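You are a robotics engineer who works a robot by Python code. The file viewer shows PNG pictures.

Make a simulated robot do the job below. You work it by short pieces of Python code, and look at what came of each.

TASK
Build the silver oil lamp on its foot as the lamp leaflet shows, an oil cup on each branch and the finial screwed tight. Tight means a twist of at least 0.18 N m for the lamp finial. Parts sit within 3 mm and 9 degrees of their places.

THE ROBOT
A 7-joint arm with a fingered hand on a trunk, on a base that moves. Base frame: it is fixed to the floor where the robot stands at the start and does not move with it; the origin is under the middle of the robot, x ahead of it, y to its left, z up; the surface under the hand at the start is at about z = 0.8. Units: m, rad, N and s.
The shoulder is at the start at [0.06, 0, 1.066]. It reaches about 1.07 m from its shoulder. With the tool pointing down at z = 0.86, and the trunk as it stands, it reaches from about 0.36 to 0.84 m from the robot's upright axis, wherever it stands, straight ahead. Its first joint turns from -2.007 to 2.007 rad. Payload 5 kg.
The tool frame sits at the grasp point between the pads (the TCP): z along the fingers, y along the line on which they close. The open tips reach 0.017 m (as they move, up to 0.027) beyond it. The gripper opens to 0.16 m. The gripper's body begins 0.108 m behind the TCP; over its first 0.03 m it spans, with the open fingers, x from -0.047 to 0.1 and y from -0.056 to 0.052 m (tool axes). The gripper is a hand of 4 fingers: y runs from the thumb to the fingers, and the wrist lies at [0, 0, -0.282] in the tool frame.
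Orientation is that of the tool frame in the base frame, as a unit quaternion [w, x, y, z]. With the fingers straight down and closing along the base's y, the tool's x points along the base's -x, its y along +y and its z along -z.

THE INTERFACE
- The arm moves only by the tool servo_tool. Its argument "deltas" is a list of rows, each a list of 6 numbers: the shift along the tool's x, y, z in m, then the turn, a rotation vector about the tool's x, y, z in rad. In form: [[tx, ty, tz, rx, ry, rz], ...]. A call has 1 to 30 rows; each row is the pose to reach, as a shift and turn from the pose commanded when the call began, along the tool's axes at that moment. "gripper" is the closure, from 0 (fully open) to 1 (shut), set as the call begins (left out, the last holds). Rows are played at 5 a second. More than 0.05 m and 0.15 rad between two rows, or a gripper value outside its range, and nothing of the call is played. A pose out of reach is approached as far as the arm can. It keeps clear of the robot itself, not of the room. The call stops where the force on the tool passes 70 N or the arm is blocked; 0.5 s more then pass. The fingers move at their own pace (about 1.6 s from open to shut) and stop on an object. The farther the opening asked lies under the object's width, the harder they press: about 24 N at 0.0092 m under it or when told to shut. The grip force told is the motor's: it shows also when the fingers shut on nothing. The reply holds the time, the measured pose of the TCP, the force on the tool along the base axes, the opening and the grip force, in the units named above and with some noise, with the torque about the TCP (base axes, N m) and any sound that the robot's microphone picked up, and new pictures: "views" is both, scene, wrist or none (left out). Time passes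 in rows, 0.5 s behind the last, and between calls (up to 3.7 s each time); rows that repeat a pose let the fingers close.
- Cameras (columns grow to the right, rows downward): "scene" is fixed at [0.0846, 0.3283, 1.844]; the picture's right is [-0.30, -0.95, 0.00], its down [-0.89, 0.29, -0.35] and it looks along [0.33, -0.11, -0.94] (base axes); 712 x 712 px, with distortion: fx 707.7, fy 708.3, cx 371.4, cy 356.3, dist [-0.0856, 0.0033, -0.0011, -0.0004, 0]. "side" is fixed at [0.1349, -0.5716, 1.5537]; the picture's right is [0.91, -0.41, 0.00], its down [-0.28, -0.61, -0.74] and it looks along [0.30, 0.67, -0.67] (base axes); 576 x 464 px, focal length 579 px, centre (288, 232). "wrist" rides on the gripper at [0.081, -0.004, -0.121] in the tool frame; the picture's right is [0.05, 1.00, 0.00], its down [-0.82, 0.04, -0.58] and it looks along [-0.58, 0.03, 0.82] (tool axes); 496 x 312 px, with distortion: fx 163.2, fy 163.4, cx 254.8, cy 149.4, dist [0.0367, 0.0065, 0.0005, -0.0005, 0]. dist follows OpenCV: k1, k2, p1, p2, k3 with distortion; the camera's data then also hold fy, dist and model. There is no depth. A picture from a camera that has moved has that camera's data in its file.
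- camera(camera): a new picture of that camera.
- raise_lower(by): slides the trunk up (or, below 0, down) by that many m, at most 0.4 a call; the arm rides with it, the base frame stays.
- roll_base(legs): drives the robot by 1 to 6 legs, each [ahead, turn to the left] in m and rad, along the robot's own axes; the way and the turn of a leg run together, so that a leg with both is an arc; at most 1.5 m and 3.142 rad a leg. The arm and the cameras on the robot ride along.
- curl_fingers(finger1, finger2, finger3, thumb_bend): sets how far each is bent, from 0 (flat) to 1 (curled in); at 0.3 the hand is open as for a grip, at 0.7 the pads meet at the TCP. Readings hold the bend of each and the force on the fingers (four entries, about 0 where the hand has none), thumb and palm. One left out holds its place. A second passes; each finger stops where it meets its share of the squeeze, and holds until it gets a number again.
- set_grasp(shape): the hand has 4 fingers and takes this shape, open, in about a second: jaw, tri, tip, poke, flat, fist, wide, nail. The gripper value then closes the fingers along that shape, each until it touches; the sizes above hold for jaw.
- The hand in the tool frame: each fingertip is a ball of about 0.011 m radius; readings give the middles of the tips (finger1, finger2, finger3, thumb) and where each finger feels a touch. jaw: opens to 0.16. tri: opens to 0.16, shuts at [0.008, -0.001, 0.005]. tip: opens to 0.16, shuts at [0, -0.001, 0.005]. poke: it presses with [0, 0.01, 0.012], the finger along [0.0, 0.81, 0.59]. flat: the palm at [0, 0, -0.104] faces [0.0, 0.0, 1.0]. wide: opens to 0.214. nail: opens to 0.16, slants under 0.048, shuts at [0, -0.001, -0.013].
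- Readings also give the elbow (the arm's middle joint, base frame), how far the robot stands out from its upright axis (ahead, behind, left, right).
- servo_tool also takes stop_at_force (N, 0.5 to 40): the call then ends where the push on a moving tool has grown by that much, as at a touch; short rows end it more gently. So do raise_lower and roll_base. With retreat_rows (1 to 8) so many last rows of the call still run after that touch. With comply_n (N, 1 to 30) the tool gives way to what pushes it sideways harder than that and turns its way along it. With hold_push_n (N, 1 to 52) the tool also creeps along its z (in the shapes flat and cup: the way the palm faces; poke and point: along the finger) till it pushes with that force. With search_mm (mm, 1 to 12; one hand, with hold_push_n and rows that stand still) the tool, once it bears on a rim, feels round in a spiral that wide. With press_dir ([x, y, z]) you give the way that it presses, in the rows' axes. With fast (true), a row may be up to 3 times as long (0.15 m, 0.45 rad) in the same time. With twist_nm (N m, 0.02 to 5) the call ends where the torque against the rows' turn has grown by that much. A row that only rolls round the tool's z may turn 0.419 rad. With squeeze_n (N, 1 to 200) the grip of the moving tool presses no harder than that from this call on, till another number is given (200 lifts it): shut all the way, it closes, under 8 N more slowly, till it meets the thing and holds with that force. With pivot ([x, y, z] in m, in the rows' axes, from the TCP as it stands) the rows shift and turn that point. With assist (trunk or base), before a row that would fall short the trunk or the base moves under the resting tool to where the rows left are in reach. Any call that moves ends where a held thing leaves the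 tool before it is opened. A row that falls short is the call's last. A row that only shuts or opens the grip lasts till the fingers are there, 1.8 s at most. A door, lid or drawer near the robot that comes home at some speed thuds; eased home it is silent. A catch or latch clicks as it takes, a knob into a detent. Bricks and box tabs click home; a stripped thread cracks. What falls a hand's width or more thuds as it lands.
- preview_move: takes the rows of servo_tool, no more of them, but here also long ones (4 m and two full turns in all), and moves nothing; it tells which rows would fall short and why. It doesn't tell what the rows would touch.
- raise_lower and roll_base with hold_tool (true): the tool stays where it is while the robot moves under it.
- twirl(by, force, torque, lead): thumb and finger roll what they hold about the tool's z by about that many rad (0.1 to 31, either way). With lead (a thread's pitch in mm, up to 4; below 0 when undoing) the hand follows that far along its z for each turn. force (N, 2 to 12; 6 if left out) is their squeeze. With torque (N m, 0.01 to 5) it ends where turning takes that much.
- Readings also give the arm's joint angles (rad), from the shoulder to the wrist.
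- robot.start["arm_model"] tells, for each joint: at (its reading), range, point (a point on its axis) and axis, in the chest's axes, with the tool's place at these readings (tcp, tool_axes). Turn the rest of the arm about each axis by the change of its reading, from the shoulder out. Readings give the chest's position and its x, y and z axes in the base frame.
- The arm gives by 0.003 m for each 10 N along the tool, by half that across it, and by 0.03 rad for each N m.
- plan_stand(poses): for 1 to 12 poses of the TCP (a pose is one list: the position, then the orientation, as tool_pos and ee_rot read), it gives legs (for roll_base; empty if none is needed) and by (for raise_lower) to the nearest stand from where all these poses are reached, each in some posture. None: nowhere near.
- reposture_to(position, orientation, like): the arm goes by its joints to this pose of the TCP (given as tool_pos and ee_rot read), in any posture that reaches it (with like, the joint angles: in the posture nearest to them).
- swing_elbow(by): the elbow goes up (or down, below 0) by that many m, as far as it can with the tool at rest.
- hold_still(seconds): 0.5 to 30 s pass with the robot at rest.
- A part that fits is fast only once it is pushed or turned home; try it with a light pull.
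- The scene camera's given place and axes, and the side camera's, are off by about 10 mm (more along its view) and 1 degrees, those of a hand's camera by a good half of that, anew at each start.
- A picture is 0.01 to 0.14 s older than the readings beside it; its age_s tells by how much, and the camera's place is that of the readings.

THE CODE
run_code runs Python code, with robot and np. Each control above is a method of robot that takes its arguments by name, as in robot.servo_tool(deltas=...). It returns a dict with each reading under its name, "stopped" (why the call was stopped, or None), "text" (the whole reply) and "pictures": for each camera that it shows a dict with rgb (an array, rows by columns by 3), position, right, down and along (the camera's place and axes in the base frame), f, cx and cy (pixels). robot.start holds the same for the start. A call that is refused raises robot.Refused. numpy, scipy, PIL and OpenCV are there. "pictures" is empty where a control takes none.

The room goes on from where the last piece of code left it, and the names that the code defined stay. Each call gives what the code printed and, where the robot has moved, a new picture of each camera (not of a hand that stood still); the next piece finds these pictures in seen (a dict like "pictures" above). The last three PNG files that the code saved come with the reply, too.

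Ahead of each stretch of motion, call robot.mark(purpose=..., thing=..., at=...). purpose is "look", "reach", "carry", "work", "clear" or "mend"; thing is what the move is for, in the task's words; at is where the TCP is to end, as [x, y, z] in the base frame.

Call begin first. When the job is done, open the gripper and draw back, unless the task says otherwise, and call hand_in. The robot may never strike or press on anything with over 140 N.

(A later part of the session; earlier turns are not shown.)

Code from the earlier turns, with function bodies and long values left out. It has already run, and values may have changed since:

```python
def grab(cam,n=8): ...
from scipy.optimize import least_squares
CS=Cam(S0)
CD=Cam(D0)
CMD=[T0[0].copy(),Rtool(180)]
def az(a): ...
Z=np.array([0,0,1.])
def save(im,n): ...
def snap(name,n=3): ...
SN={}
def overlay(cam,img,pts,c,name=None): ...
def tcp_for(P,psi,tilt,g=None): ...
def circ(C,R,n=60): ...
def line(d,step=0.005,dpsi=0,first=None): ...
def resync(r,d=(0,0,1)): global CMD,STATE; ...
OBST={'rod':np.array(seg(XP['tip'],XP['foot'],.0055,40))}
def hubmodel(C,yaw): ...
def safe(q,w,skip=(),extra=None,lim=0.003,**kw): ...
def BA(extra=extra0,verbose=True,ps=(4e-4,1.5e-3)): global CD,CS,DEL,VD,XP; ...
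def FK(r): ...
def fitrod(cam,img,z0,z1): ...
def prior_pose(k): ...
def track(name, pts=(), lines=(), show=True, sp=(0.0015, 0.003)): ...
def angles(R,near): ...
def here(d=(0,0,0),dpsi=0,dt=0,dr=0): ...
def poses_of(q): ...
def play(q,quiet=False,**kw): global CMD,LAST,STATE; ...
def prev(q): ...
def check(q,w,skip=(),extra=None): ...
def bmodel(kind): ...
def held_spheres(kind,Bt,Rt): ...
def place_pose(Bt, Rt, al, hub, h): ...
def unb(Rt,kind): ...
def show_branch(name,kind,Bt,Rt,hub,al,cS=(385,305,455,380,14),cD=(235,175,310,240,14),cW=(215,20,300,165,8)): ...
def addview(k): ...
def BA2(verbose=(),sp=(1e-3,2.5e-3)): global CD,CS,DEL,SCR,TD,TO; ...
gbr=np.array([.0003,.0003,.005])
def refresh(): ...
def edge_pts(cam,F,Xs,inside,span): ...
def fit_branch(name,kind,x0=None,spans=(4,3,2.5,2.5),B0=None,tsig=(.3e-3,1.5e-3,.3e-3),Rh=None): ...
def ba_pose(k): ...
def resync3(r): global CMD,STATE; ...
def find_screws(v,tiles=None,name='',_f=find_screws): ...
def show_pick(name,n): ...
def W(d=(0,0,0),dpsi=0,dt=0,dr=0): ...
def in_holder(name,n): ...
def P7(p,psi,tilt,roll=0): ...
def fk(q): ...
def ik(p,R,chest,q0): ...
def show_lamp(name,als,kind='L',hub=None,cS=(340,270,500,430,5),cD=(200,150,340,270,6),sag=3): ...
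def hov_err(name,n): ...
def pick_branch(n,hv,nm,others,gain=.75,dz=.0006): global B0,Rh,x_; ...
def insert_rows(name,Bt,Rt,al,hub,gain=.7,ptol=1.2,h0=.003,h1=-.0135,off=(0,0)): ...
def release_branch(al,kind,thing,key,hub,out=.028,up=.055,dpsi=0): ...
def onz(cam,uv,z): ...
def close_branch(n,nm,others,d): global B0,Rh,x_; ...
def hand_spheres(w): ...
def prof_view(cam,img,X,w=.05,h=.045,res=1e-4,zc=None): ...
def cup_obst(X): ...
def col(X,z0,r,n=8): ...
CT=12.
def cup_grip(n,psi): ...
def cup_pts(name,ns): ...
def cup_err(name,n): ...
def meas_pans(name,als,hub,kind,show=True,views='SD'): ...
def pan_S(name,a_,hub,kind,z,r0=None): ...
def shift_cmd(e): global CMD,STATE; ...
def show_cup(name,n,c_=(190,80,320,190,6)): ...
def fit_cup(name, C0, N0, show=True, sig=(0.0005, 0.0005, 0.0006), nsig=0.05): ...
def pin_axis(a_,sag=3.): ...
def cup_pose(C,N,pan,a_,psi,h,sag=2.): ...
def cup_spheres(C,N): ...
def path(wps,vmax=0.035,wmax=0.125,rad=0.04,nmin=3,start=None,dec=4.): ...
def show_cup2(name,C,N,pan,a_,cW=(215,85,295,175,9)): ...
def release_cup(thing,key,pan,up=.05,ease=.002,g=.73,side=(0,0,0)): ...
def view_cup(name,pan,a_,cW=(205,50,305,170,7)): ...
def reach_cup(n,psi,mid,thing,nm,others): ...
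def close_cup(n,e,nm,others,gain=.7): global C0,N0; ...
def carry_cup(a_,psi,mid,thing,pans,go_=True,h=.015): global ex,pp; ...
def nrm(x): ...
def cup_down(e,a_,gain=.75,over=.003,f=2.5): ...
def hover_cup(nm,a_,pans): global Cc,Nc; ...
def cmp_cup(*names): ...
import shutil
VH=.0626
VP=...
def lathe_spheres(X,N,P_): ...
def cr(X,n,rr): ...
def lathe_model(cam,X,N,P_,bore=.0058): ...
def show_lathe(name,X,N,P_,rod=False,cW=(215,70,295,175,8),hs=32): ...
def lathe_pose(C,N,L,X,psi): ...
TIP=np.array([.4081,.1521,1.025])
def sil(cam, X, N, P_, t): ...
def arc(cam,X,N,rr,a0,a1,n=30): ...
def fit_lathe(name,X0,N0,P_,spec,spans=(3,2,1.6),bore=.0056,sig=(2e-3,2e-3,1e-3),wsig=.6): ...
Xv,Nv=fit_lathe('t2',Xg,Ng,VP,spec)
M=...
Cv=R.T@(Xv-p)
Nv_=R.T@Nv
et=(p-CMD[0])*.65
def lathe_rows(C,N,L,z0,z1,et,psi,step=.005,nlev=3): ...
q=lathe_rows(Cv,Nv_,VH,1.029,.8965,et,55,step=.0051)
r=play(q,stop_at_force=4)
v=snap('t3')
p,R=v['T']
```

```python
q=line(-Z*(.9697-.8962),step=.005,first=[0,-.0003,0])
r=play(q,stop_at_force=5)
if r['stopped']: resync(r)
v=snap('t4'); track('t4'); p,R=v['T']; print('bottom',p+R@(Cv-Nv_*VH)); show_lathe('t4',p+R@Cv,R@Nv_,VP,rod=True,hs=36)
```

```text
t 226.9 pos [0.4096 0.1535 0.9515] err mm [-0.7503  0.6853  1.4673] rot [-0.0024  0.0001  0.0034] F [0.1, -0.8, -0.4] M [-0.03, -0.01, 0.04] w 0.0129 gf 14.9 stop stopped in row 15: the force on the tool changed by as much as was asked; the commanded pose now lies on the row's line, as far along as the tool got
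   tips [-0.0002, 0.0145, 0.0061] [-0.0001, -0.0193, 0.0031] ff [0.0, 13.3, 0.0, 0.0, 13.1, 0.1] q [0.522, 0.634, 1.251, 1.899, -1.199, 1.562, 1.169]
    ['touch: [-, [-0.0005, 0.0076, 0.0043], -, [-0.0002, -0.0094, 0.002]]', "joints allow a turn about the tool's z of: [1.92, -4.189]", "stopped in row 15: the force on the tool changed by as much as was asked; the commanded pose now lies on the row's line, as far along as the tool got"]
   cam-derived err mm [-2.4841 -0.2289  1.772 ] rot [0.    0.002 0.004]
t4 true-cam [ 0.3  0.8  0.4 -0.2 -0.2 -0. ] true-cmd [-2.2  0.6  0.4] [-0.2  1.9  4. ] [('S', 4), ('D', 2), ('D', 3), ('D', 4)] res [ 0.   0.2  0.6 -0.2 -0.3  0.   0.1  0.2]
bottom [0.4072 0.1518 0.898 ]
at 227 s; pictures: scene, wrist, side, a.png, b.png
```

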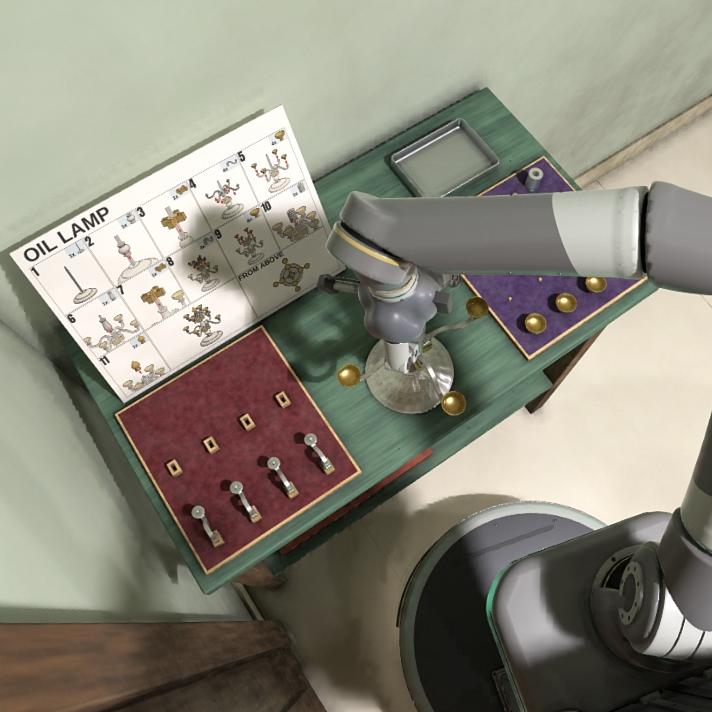

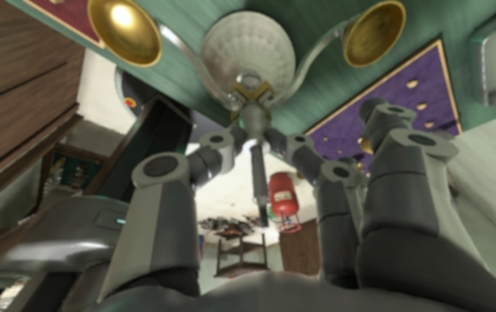

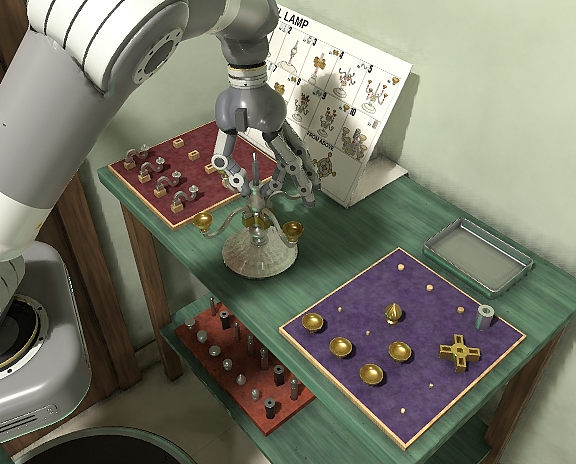

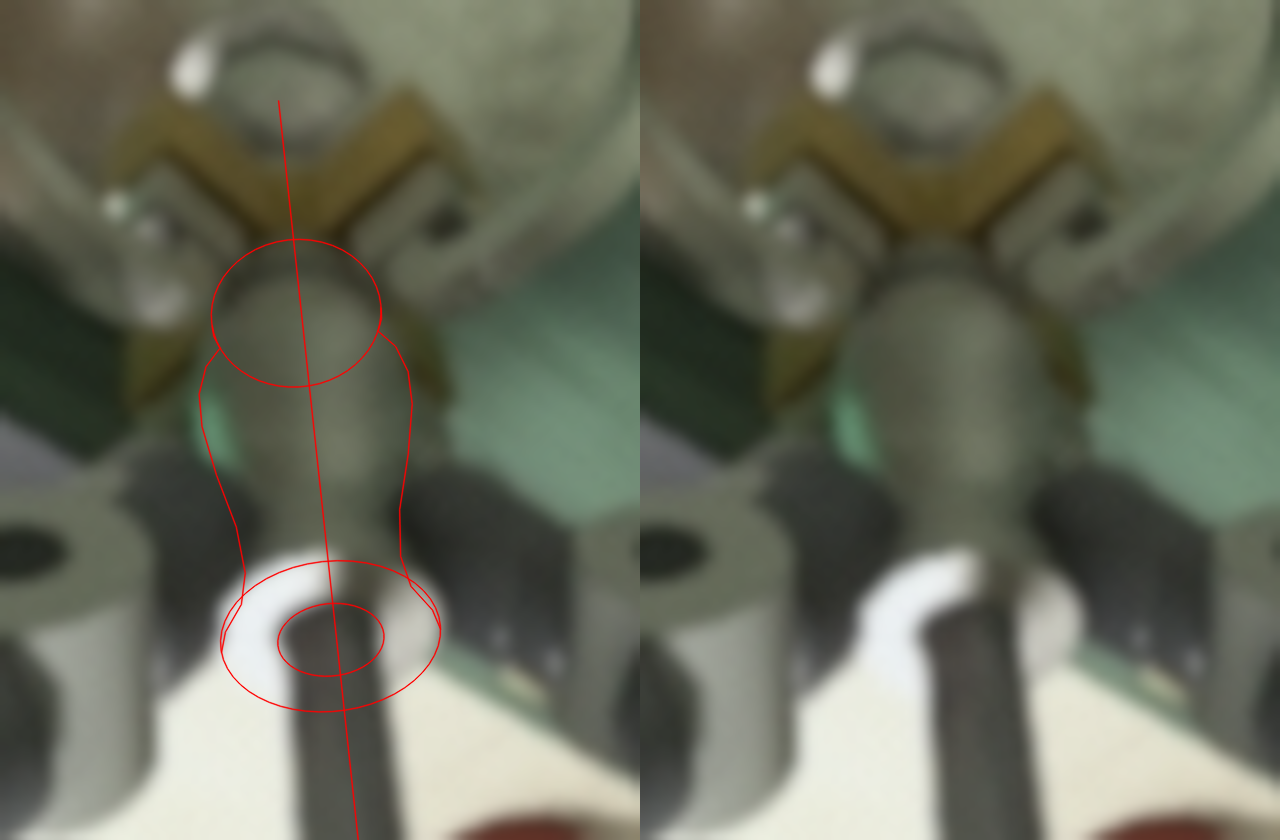

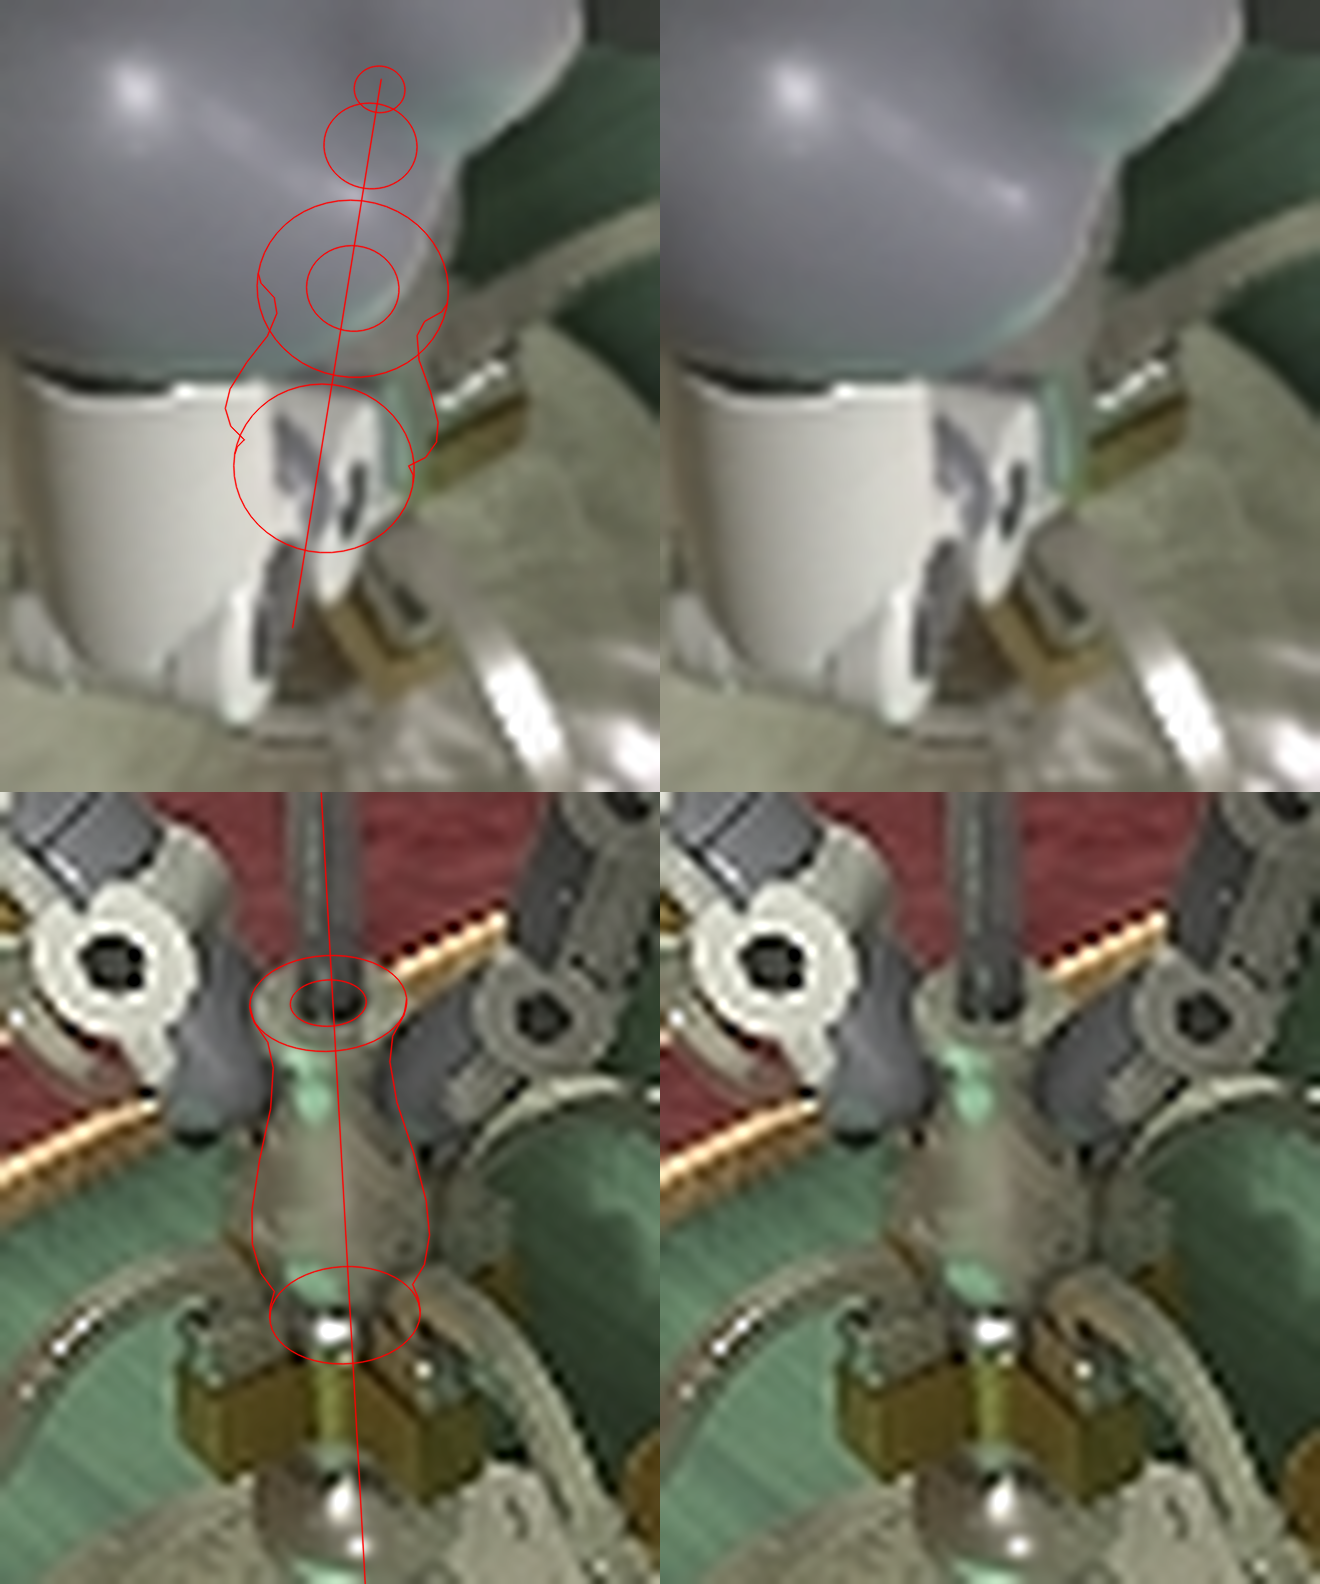

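```python
print([np.round(angles(prior_pose(k)[1],140),1) for k in('h3','h6','h10','h12')])
def hub_full(C,yaw,N=Z):
    M=hubmodel(C,yaw); M['hole']=C+np.array([az(yaw+45+90*k)*.0043*1.414 for k in range(5)]); return M
def fit_hub(views,C0_,yaw0,spans=(2.5,1.8,1.5),fixz=True):
    # edges of the four slots and of the square hole
    def curves(x):
        C=C0_+x[:3]; y=yaw0+x[3]; out=[]
        for k in range(4):
            u=az(y+90*k); w=az(y+90*k+90); t=np.linspace(.015,.024,8)[:,None]
            for sg in(1,-1): out.append((C+u*t+w*sg*.0035,C+u*t,1))
            t2=np.linspace(-.002,.002,4)[:,None]
            out.append((C+u*.0262+w*t2,C+u*.02+w*t2,1)); out.append((C+u*.0134+w*t2,C+u*.02+w*t2,1))
        return out
    x=np.zeros(4)
    for sp in spans:
        E=[[edge_pts(cam,img,Xs,I,sp*sc) for Xs,I,_ in curves(x)] for cam,img,sc in views]
        def f(y):
            r=[w*(((cam.proj(Xs)-e)*N).sum(1)+y[4+j])/.5 for j,(cam,img,sc) in enumerate(views) for (Xs,I,_),(e,N,w) in zip(curves(y),E[j])]
            return np.r_[np.concatenate(r),y[2]/(1e-4 if fixz else 2e-3),y[4:]/.5]
        o=least_squares(f,np.r_[x,np.zeros(len(views))],loss='soft_l1',f_scale=.5,x_scale=[1e-3]*3+[1]+[.3]*len(views)); x=o.x[:4]
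    print('hub',np.round(C0_+x[:3],4),'yaw %.2f'%(yaw0+x[3]),'bias',np.round(o.x[4:],2),'cost %.1f'%o.cost); return C0_+x[:3],yaw0+x[3]
iS=SN['t1']['S']['rgb']; iD=grab('side',8)['rgb']
fit_hub([(CS,iS,.6)],XP['hubB'],-32); fit_hub([(CD,iD,.6)],XP['hubB'],-32)
HB,YB=fit_hub([(CS,iS,.6),(CD,iD,.6)],XP['hubB'],-32,fixz=False)
o=[]
for cam,im in((CS,iS),(CD,iD)):
    u=np.round(cam.proj(HB)).astype(int); c_=(u[0]-25,u[1]-25,u[0]+25,u[1]+25,14); o.append(overlay(cam,im,hub_full(HB,YB),c_))
save(np.hstack(o),'a.png')
OBST['vase']=lathe_spheres(np.r_[TIP[:2],.9606],Z,VP)
w1=W(Z*.055+az(55)*.04,dr=2)
q=np.vstack([[here()],[here()],path([W(Z*.02+az(55)*.004),w1],vmax=.028,dec=2,rad=.015)]); print(check(q,.046))
```

```text
[array([190.7,  30. ,   0.4]), array([141.8,  29.9,  -0.1]), array([139.5,  30.1,   0.1]), array([143.5,  30. ,  -0.1])]
hub [ 0.5912 -0.2018  0.8295] yaw -32.04 bias [-0.11] cost 5.2
hub [ 0.5916 -0.2024  0.8295] yaw -31.79 bias [-0.01] cost 6.3
hub [ 0.5917 -0.2021  0.8291] yaw -31.90 bias [-0.1  -0.01] cost 13.7
{'rod': (0.0168, [0.0, -0.036, 0.005], [0.41, 0.153, 0.952]), 'B2': (0.0184, [0.0, -0.036, 0.005], [0.41, 0.153, 0.952]), 'B1': (0.0172, [0.0, -0.036, 0.005], [0.41, 0.153, 0.952]), 'vase': (0.011, [0.0, -0.036, 0.005], [0.412, 0.156, 0.965])}
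at 227 s; pictures: a.png
```

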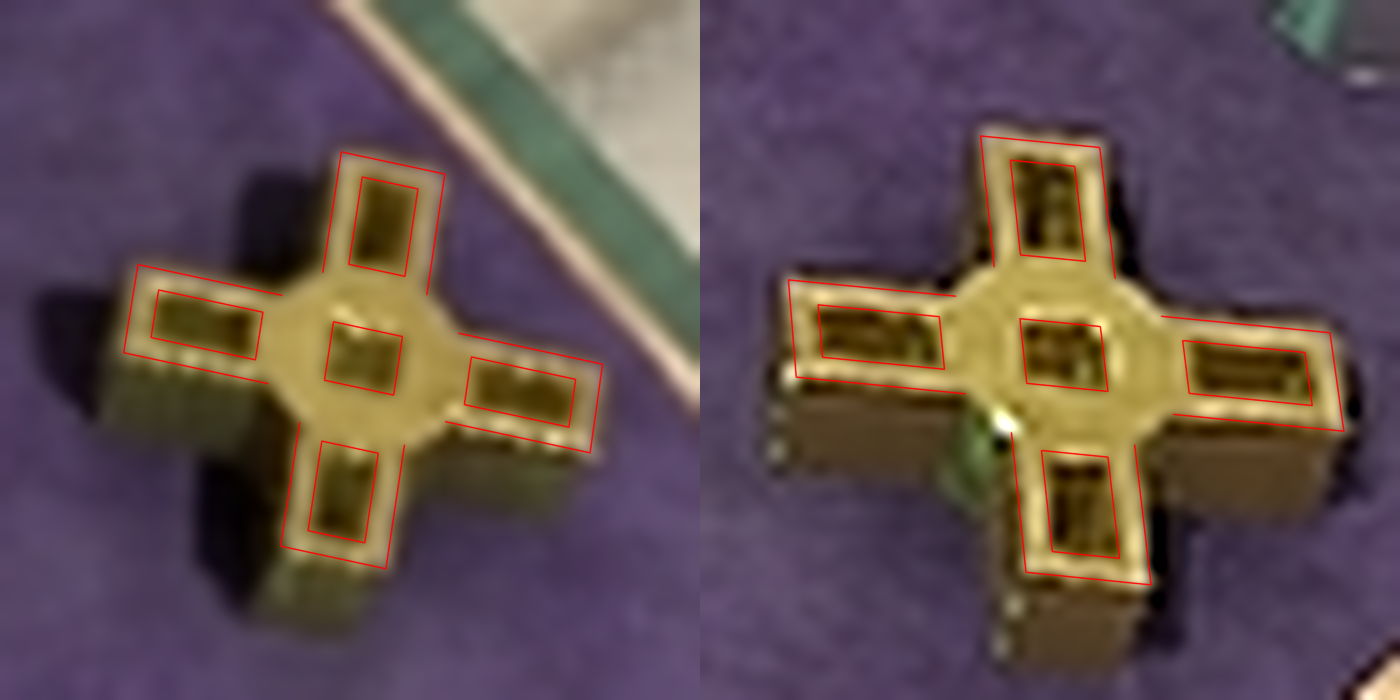

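```python
robot.mark(purpose='clear',thing='vase spacer',at=list(map(float,w1[0])))
r=safe(q,.046,gripper=.70)
v=snap('t5'); track('t5'); show_lathe('t5',np.r_[TIP[:2],.9606],Z,VP,rod=True,hs=36); shutil.copy('b.png','c.png')
HB[2]=.8293; XP['hubB']=HB.copy()
gp=tcp_for(HB-Z*.0033,13.5,CT,gbr)
q=path([(np.array([.50,.13,1.02]),45,CT,0),(gp+Z*.08+np.array([-.005,.015,0]),15,CT,0),(gp,13.5,CT,0)],vmax=.035,rad=.045,dec=5.5)
print(len(q),prev(q),check(q,.048))
```

```text
7 rows; every row is in reach {'rod': (0.0168, [0.0, -0.036, 0.005], [0.41, 0.153, 0.952]), 'B2': (0.0184, [0.0, -0.036, 0.005], [0.41, 0.153, 0.952]), 'B1': (0.0172, [0.0, -0.036, 0.005], [0.41, 0.153, 0.952]), 'vase': (0.011, [0.0, -0.036, 0.005], [0.412, 0.156, 0.965])}
t 229.8 pos [0.4325 0.1849 1.0083] err mm [-0.7933 -0.6808  1.4953] rot [-0.0029 -0.0004  0.0038] F [0.3, 0.9, 0.9] M [0.0, -0.02, 0.0] w 0.0473 gf 0.1 stop None
   tips [0.0002, 0.0346, 0.0061] [0.0007, -0.0364, 0.0042] ff [0.0, 0.1, 0.1, 0.0, 0.1, 0.0] q [0.421, 0.632, 1.225, 1.698, -1.199, 1.749, 1.021]
    ["joints allow a turn about the tool's z of: [2.094, -4.014]"]
   cam-derived err mm [-2.1409 -2.7569 -0.1916] rot [-0.0015  0.0038  0.0034]
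t5 true-cam [ 0.2  1.2  1.1 -0.5 -0.7  0.3] true-cmd [-2.  -1.6  0.9] [-2.   3.1  3.7] [('S', 4), ('D', 2), ('D', 3), ('D', 4)] res [-0.   0.   0.4  0.5 -0.3  0.4  0.1 -0.9]
19 every row is in reach {'hubB': (0.0038, [0.0, 0.034, 0.005], [0.592, -0.202, 0.832])}
at 230 s; pictures: scene, wrist, side, a.png, b.png, c.png
```

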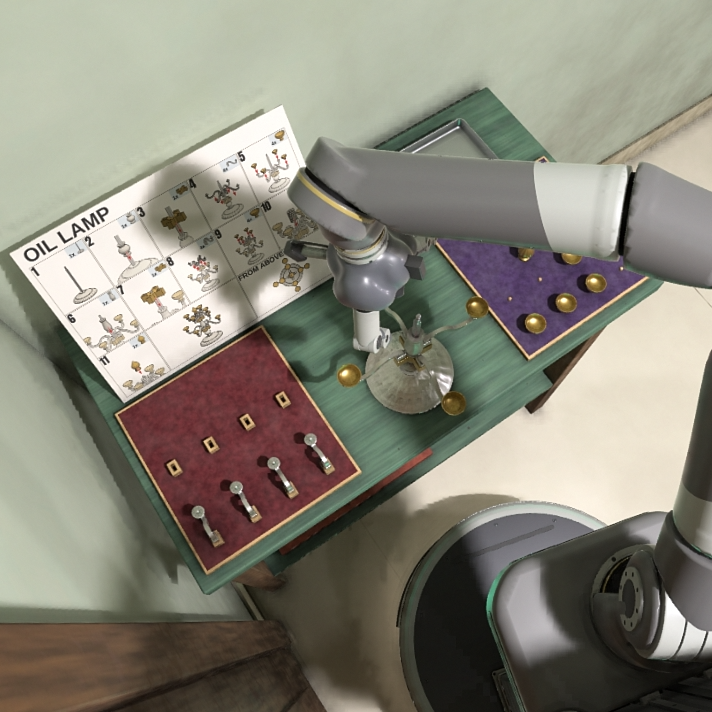

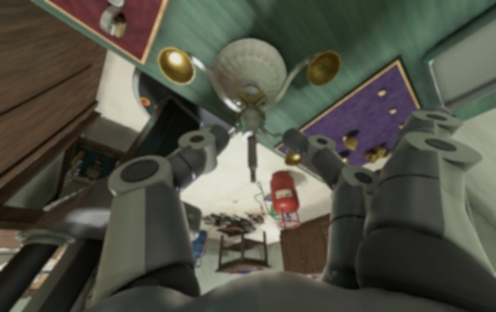

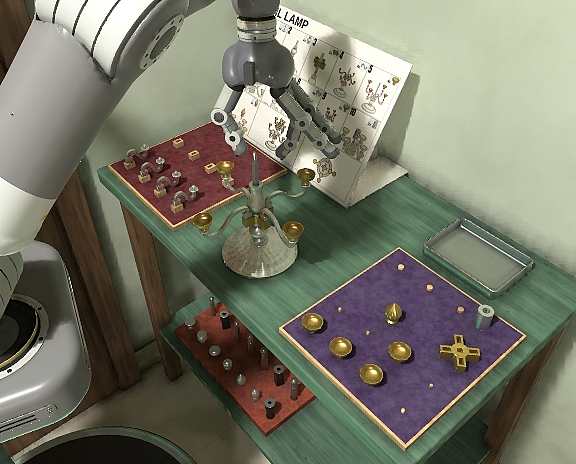

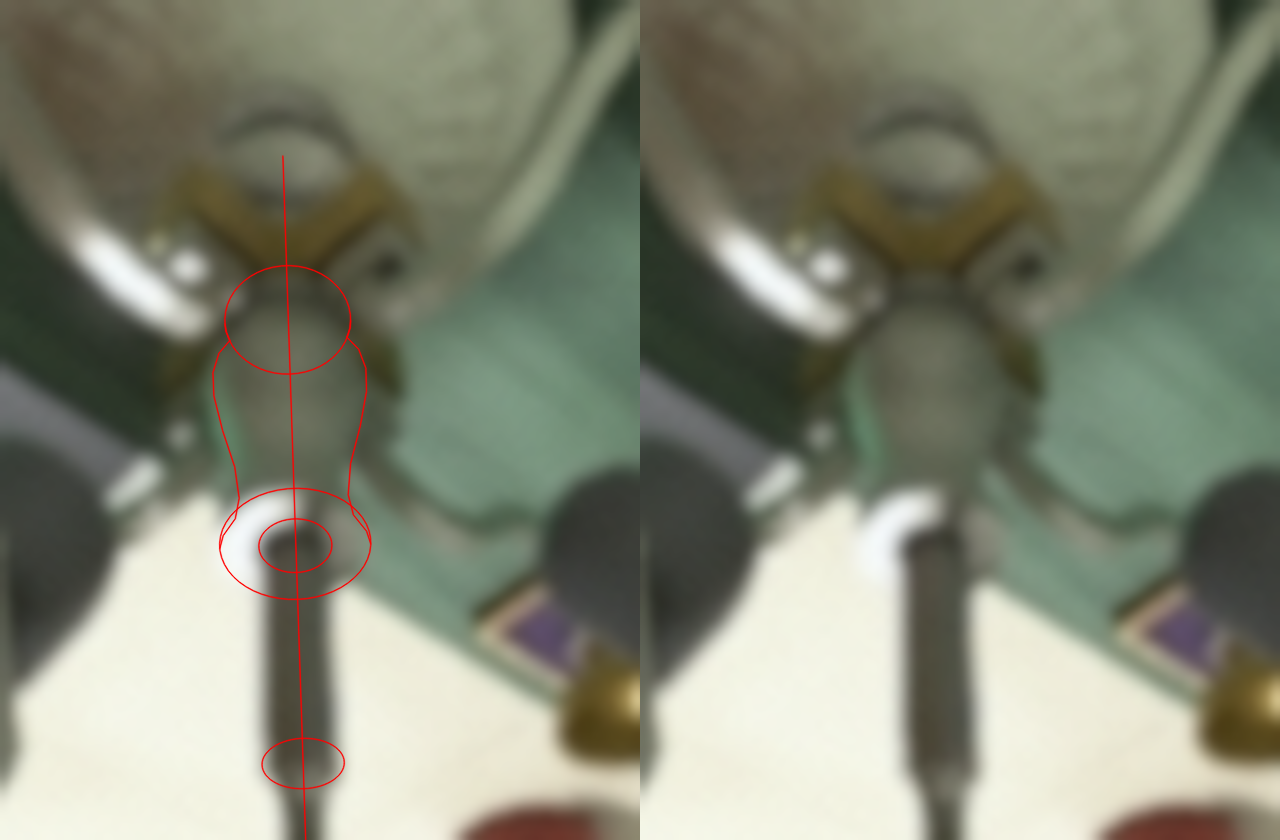

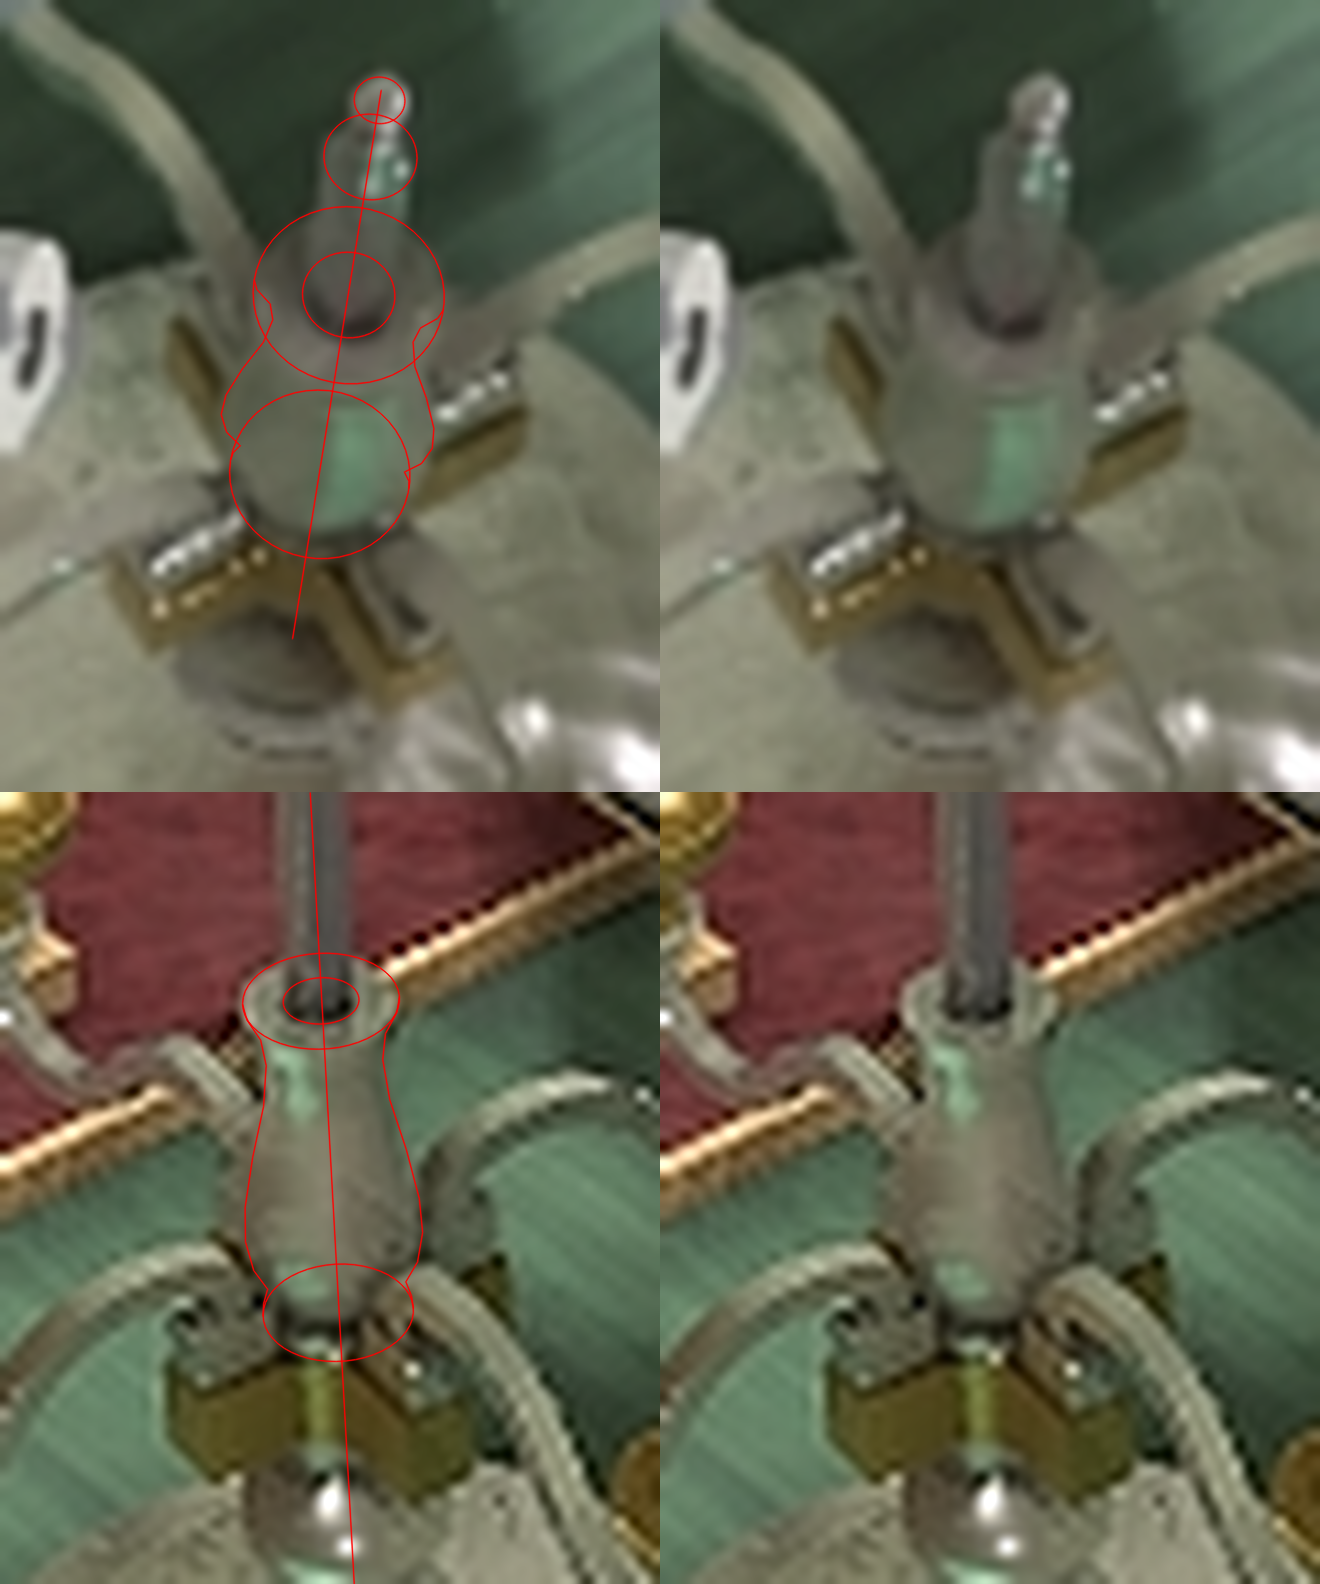

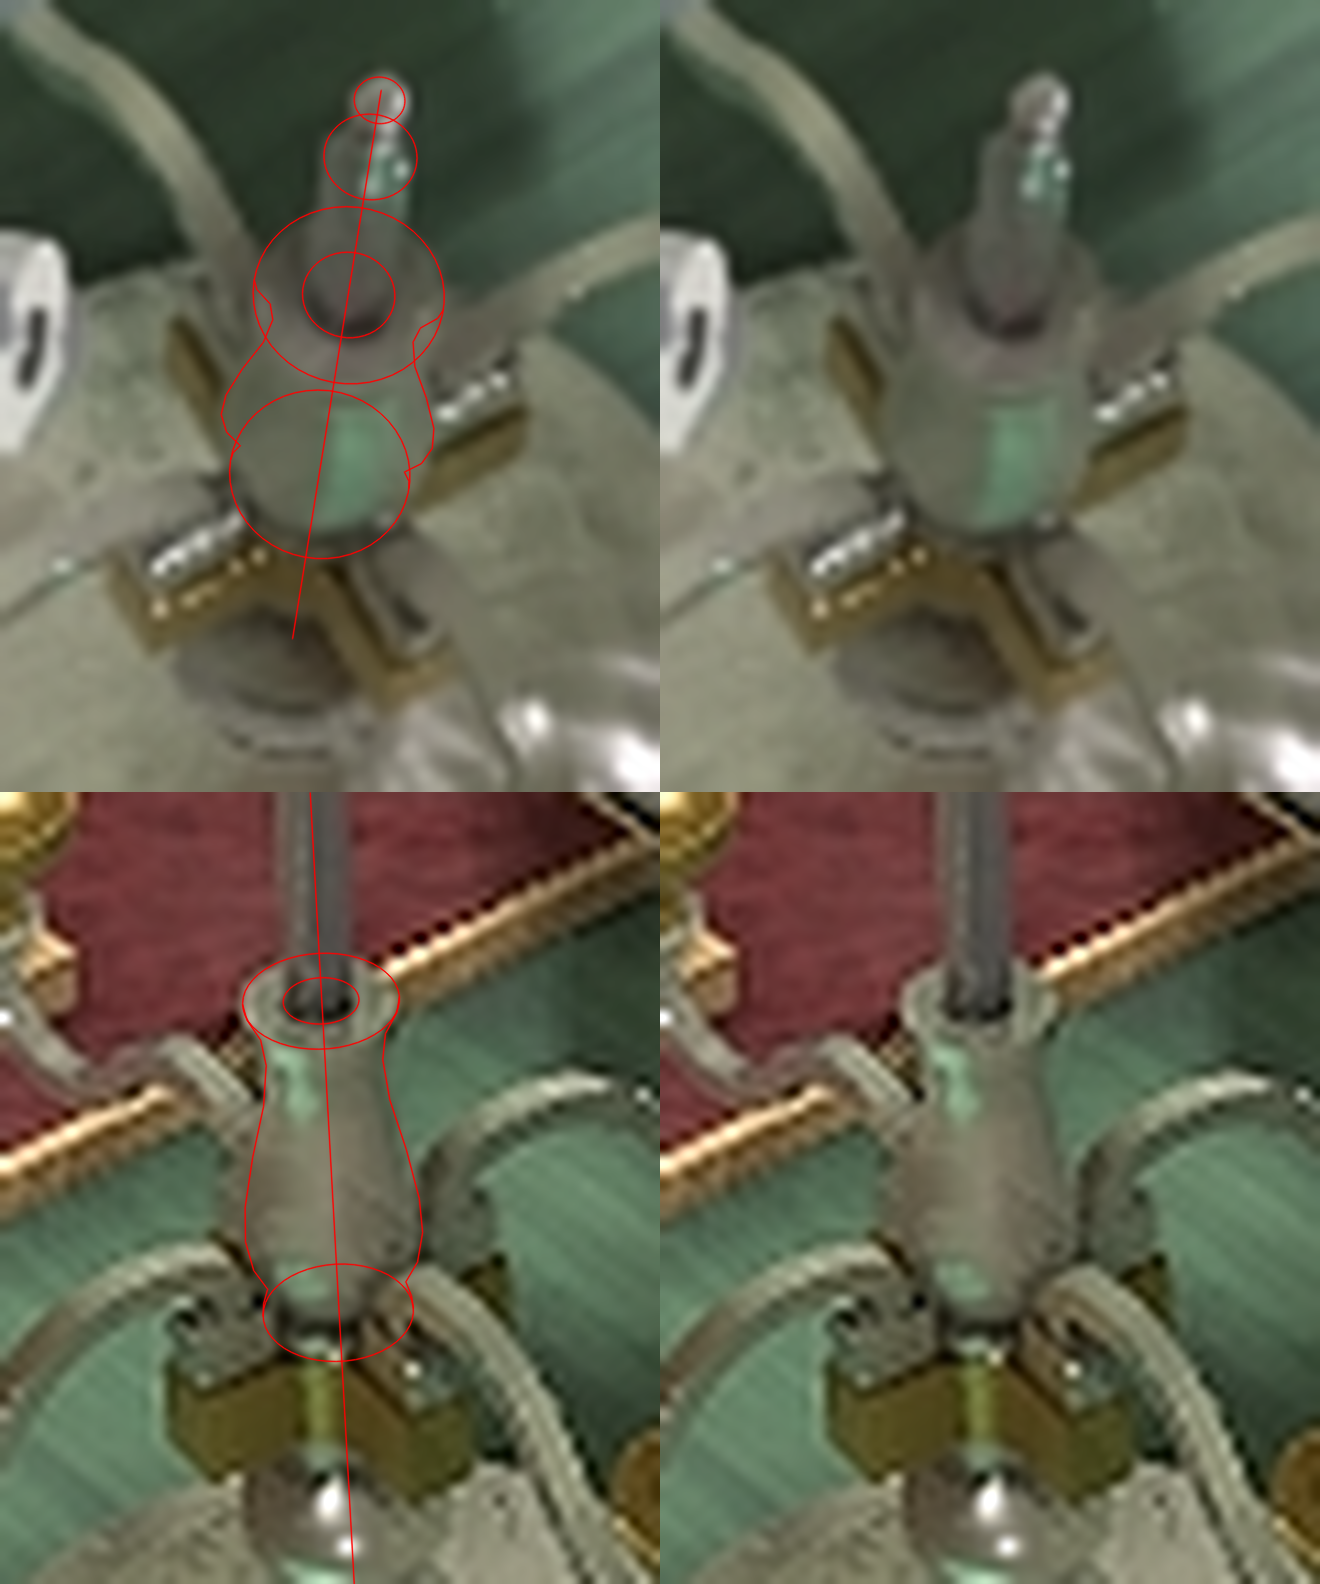

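```python
robot.mark(purpose='reach',thing='second hub',at=list(map(float,gp)))
r=safe(q,.048,lim=.002)
v=snap('u0'); track('u0')
def show_hub(name,C,yaw,cW=(205,95,305,180,8),rod=False,R=None):
    v=SN[name]; M=hub_full(np.zeros(3),yaw); M['low']=np.array([az(yaw+90*k+s*12.6)*.0297-Z*.018 for k in range(4) for s in(-1,1)]+[az(yaw-12.6)*.0297-Z*.018])
    M={k:C+(X if R is None else X@R.T) for k,X in M.items()}
    if rod: M.update({'rod':np.array([XP['tip'],XP['foot']]),'tipc':circ(XP['tip']-Z*.002,.003)})
    save(np.hstack([overlay(v['cw'],v['W']['rgb'],M,cW),overlay(v['cw'],v['W']['rgb'],{},cW)]),'a.png'); o=[]
    for cam,im in((CS,v['S']),(CD,v['D'])):
        u=np.round(cam.proj(C-Z*.008)).astype(int); c_=(u[0]-32,u[1]-28,u[0]+32,u[1]+28,11)
        o.append(np.hstack([overlay(cam,im['rgb'],M,c_),overlay(cam,im['rgb'],{},c_)]))
    save(np.vstack(o),'b.png')
show_hub('u0',HB,YB); p,R=v['T']; e=p+R@gbr-(HB-Z*.0033); print('err',e*1e3,angles(R,13))
fit_hub([(v['cw'],v['W']['rgb'],1)],HB,YB);
```

```text
19 rows; every row is in reach {'hubB': (0.0038, [0.0, 0.034, 0.005], [0.592, -0.202, 0.832])}
t 233.8 pos [ 0.5916 -0.201   0.8321] err mm [-0.7581  0.6435  1.1469] rot [-0.0032  0.0001  0.0027] F [0.0, 0.5, 0.3] M [0.04, 0.0, -0.02] w 0.0475 gf 0.0 stop None
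   tips [0.0002, 0.0346, 0.0061] [0.0003, -0.0366, 0.0046] ff [0.2, 0.0, 0.0, 0.1, 0.5, 0.0] q [0.674, 1.089, 0.812, 1.14, -1.306, 1.691, 0.935]
    ['touch: [-, -, -, [0.0077, -0.0412, 0.0194]]', "joints allow a turn about the tool's z of: [2.094, -3.84]"]
   cam-derived err mm [-0.503   1.1262  1.6298] rot [-0.0003  0.0003  0.0027]
u0 true-cam [ 0.4 -0.4 -0.8 -0.1  0.6  0. ] true-cmd [-0.1  0.8  0.9] [-0.3  0.9  2.8] [('S', 3), ('S', 4), ('D', 2), ('D', 3)] res [-0.5 -0.2  0.6 -0.7 -0.3 -0.5 -0.5  0.8]
err [-0.0636  0.7533  0.8795] [13.6579 12.0551 -0.0064]
hub [ 0.591  -0.2023  0.8293] yaw -31.71 bias [-0.41] cost 6.0
at 234 s; pictures: scene, wrist, side, a.png, b.png
```

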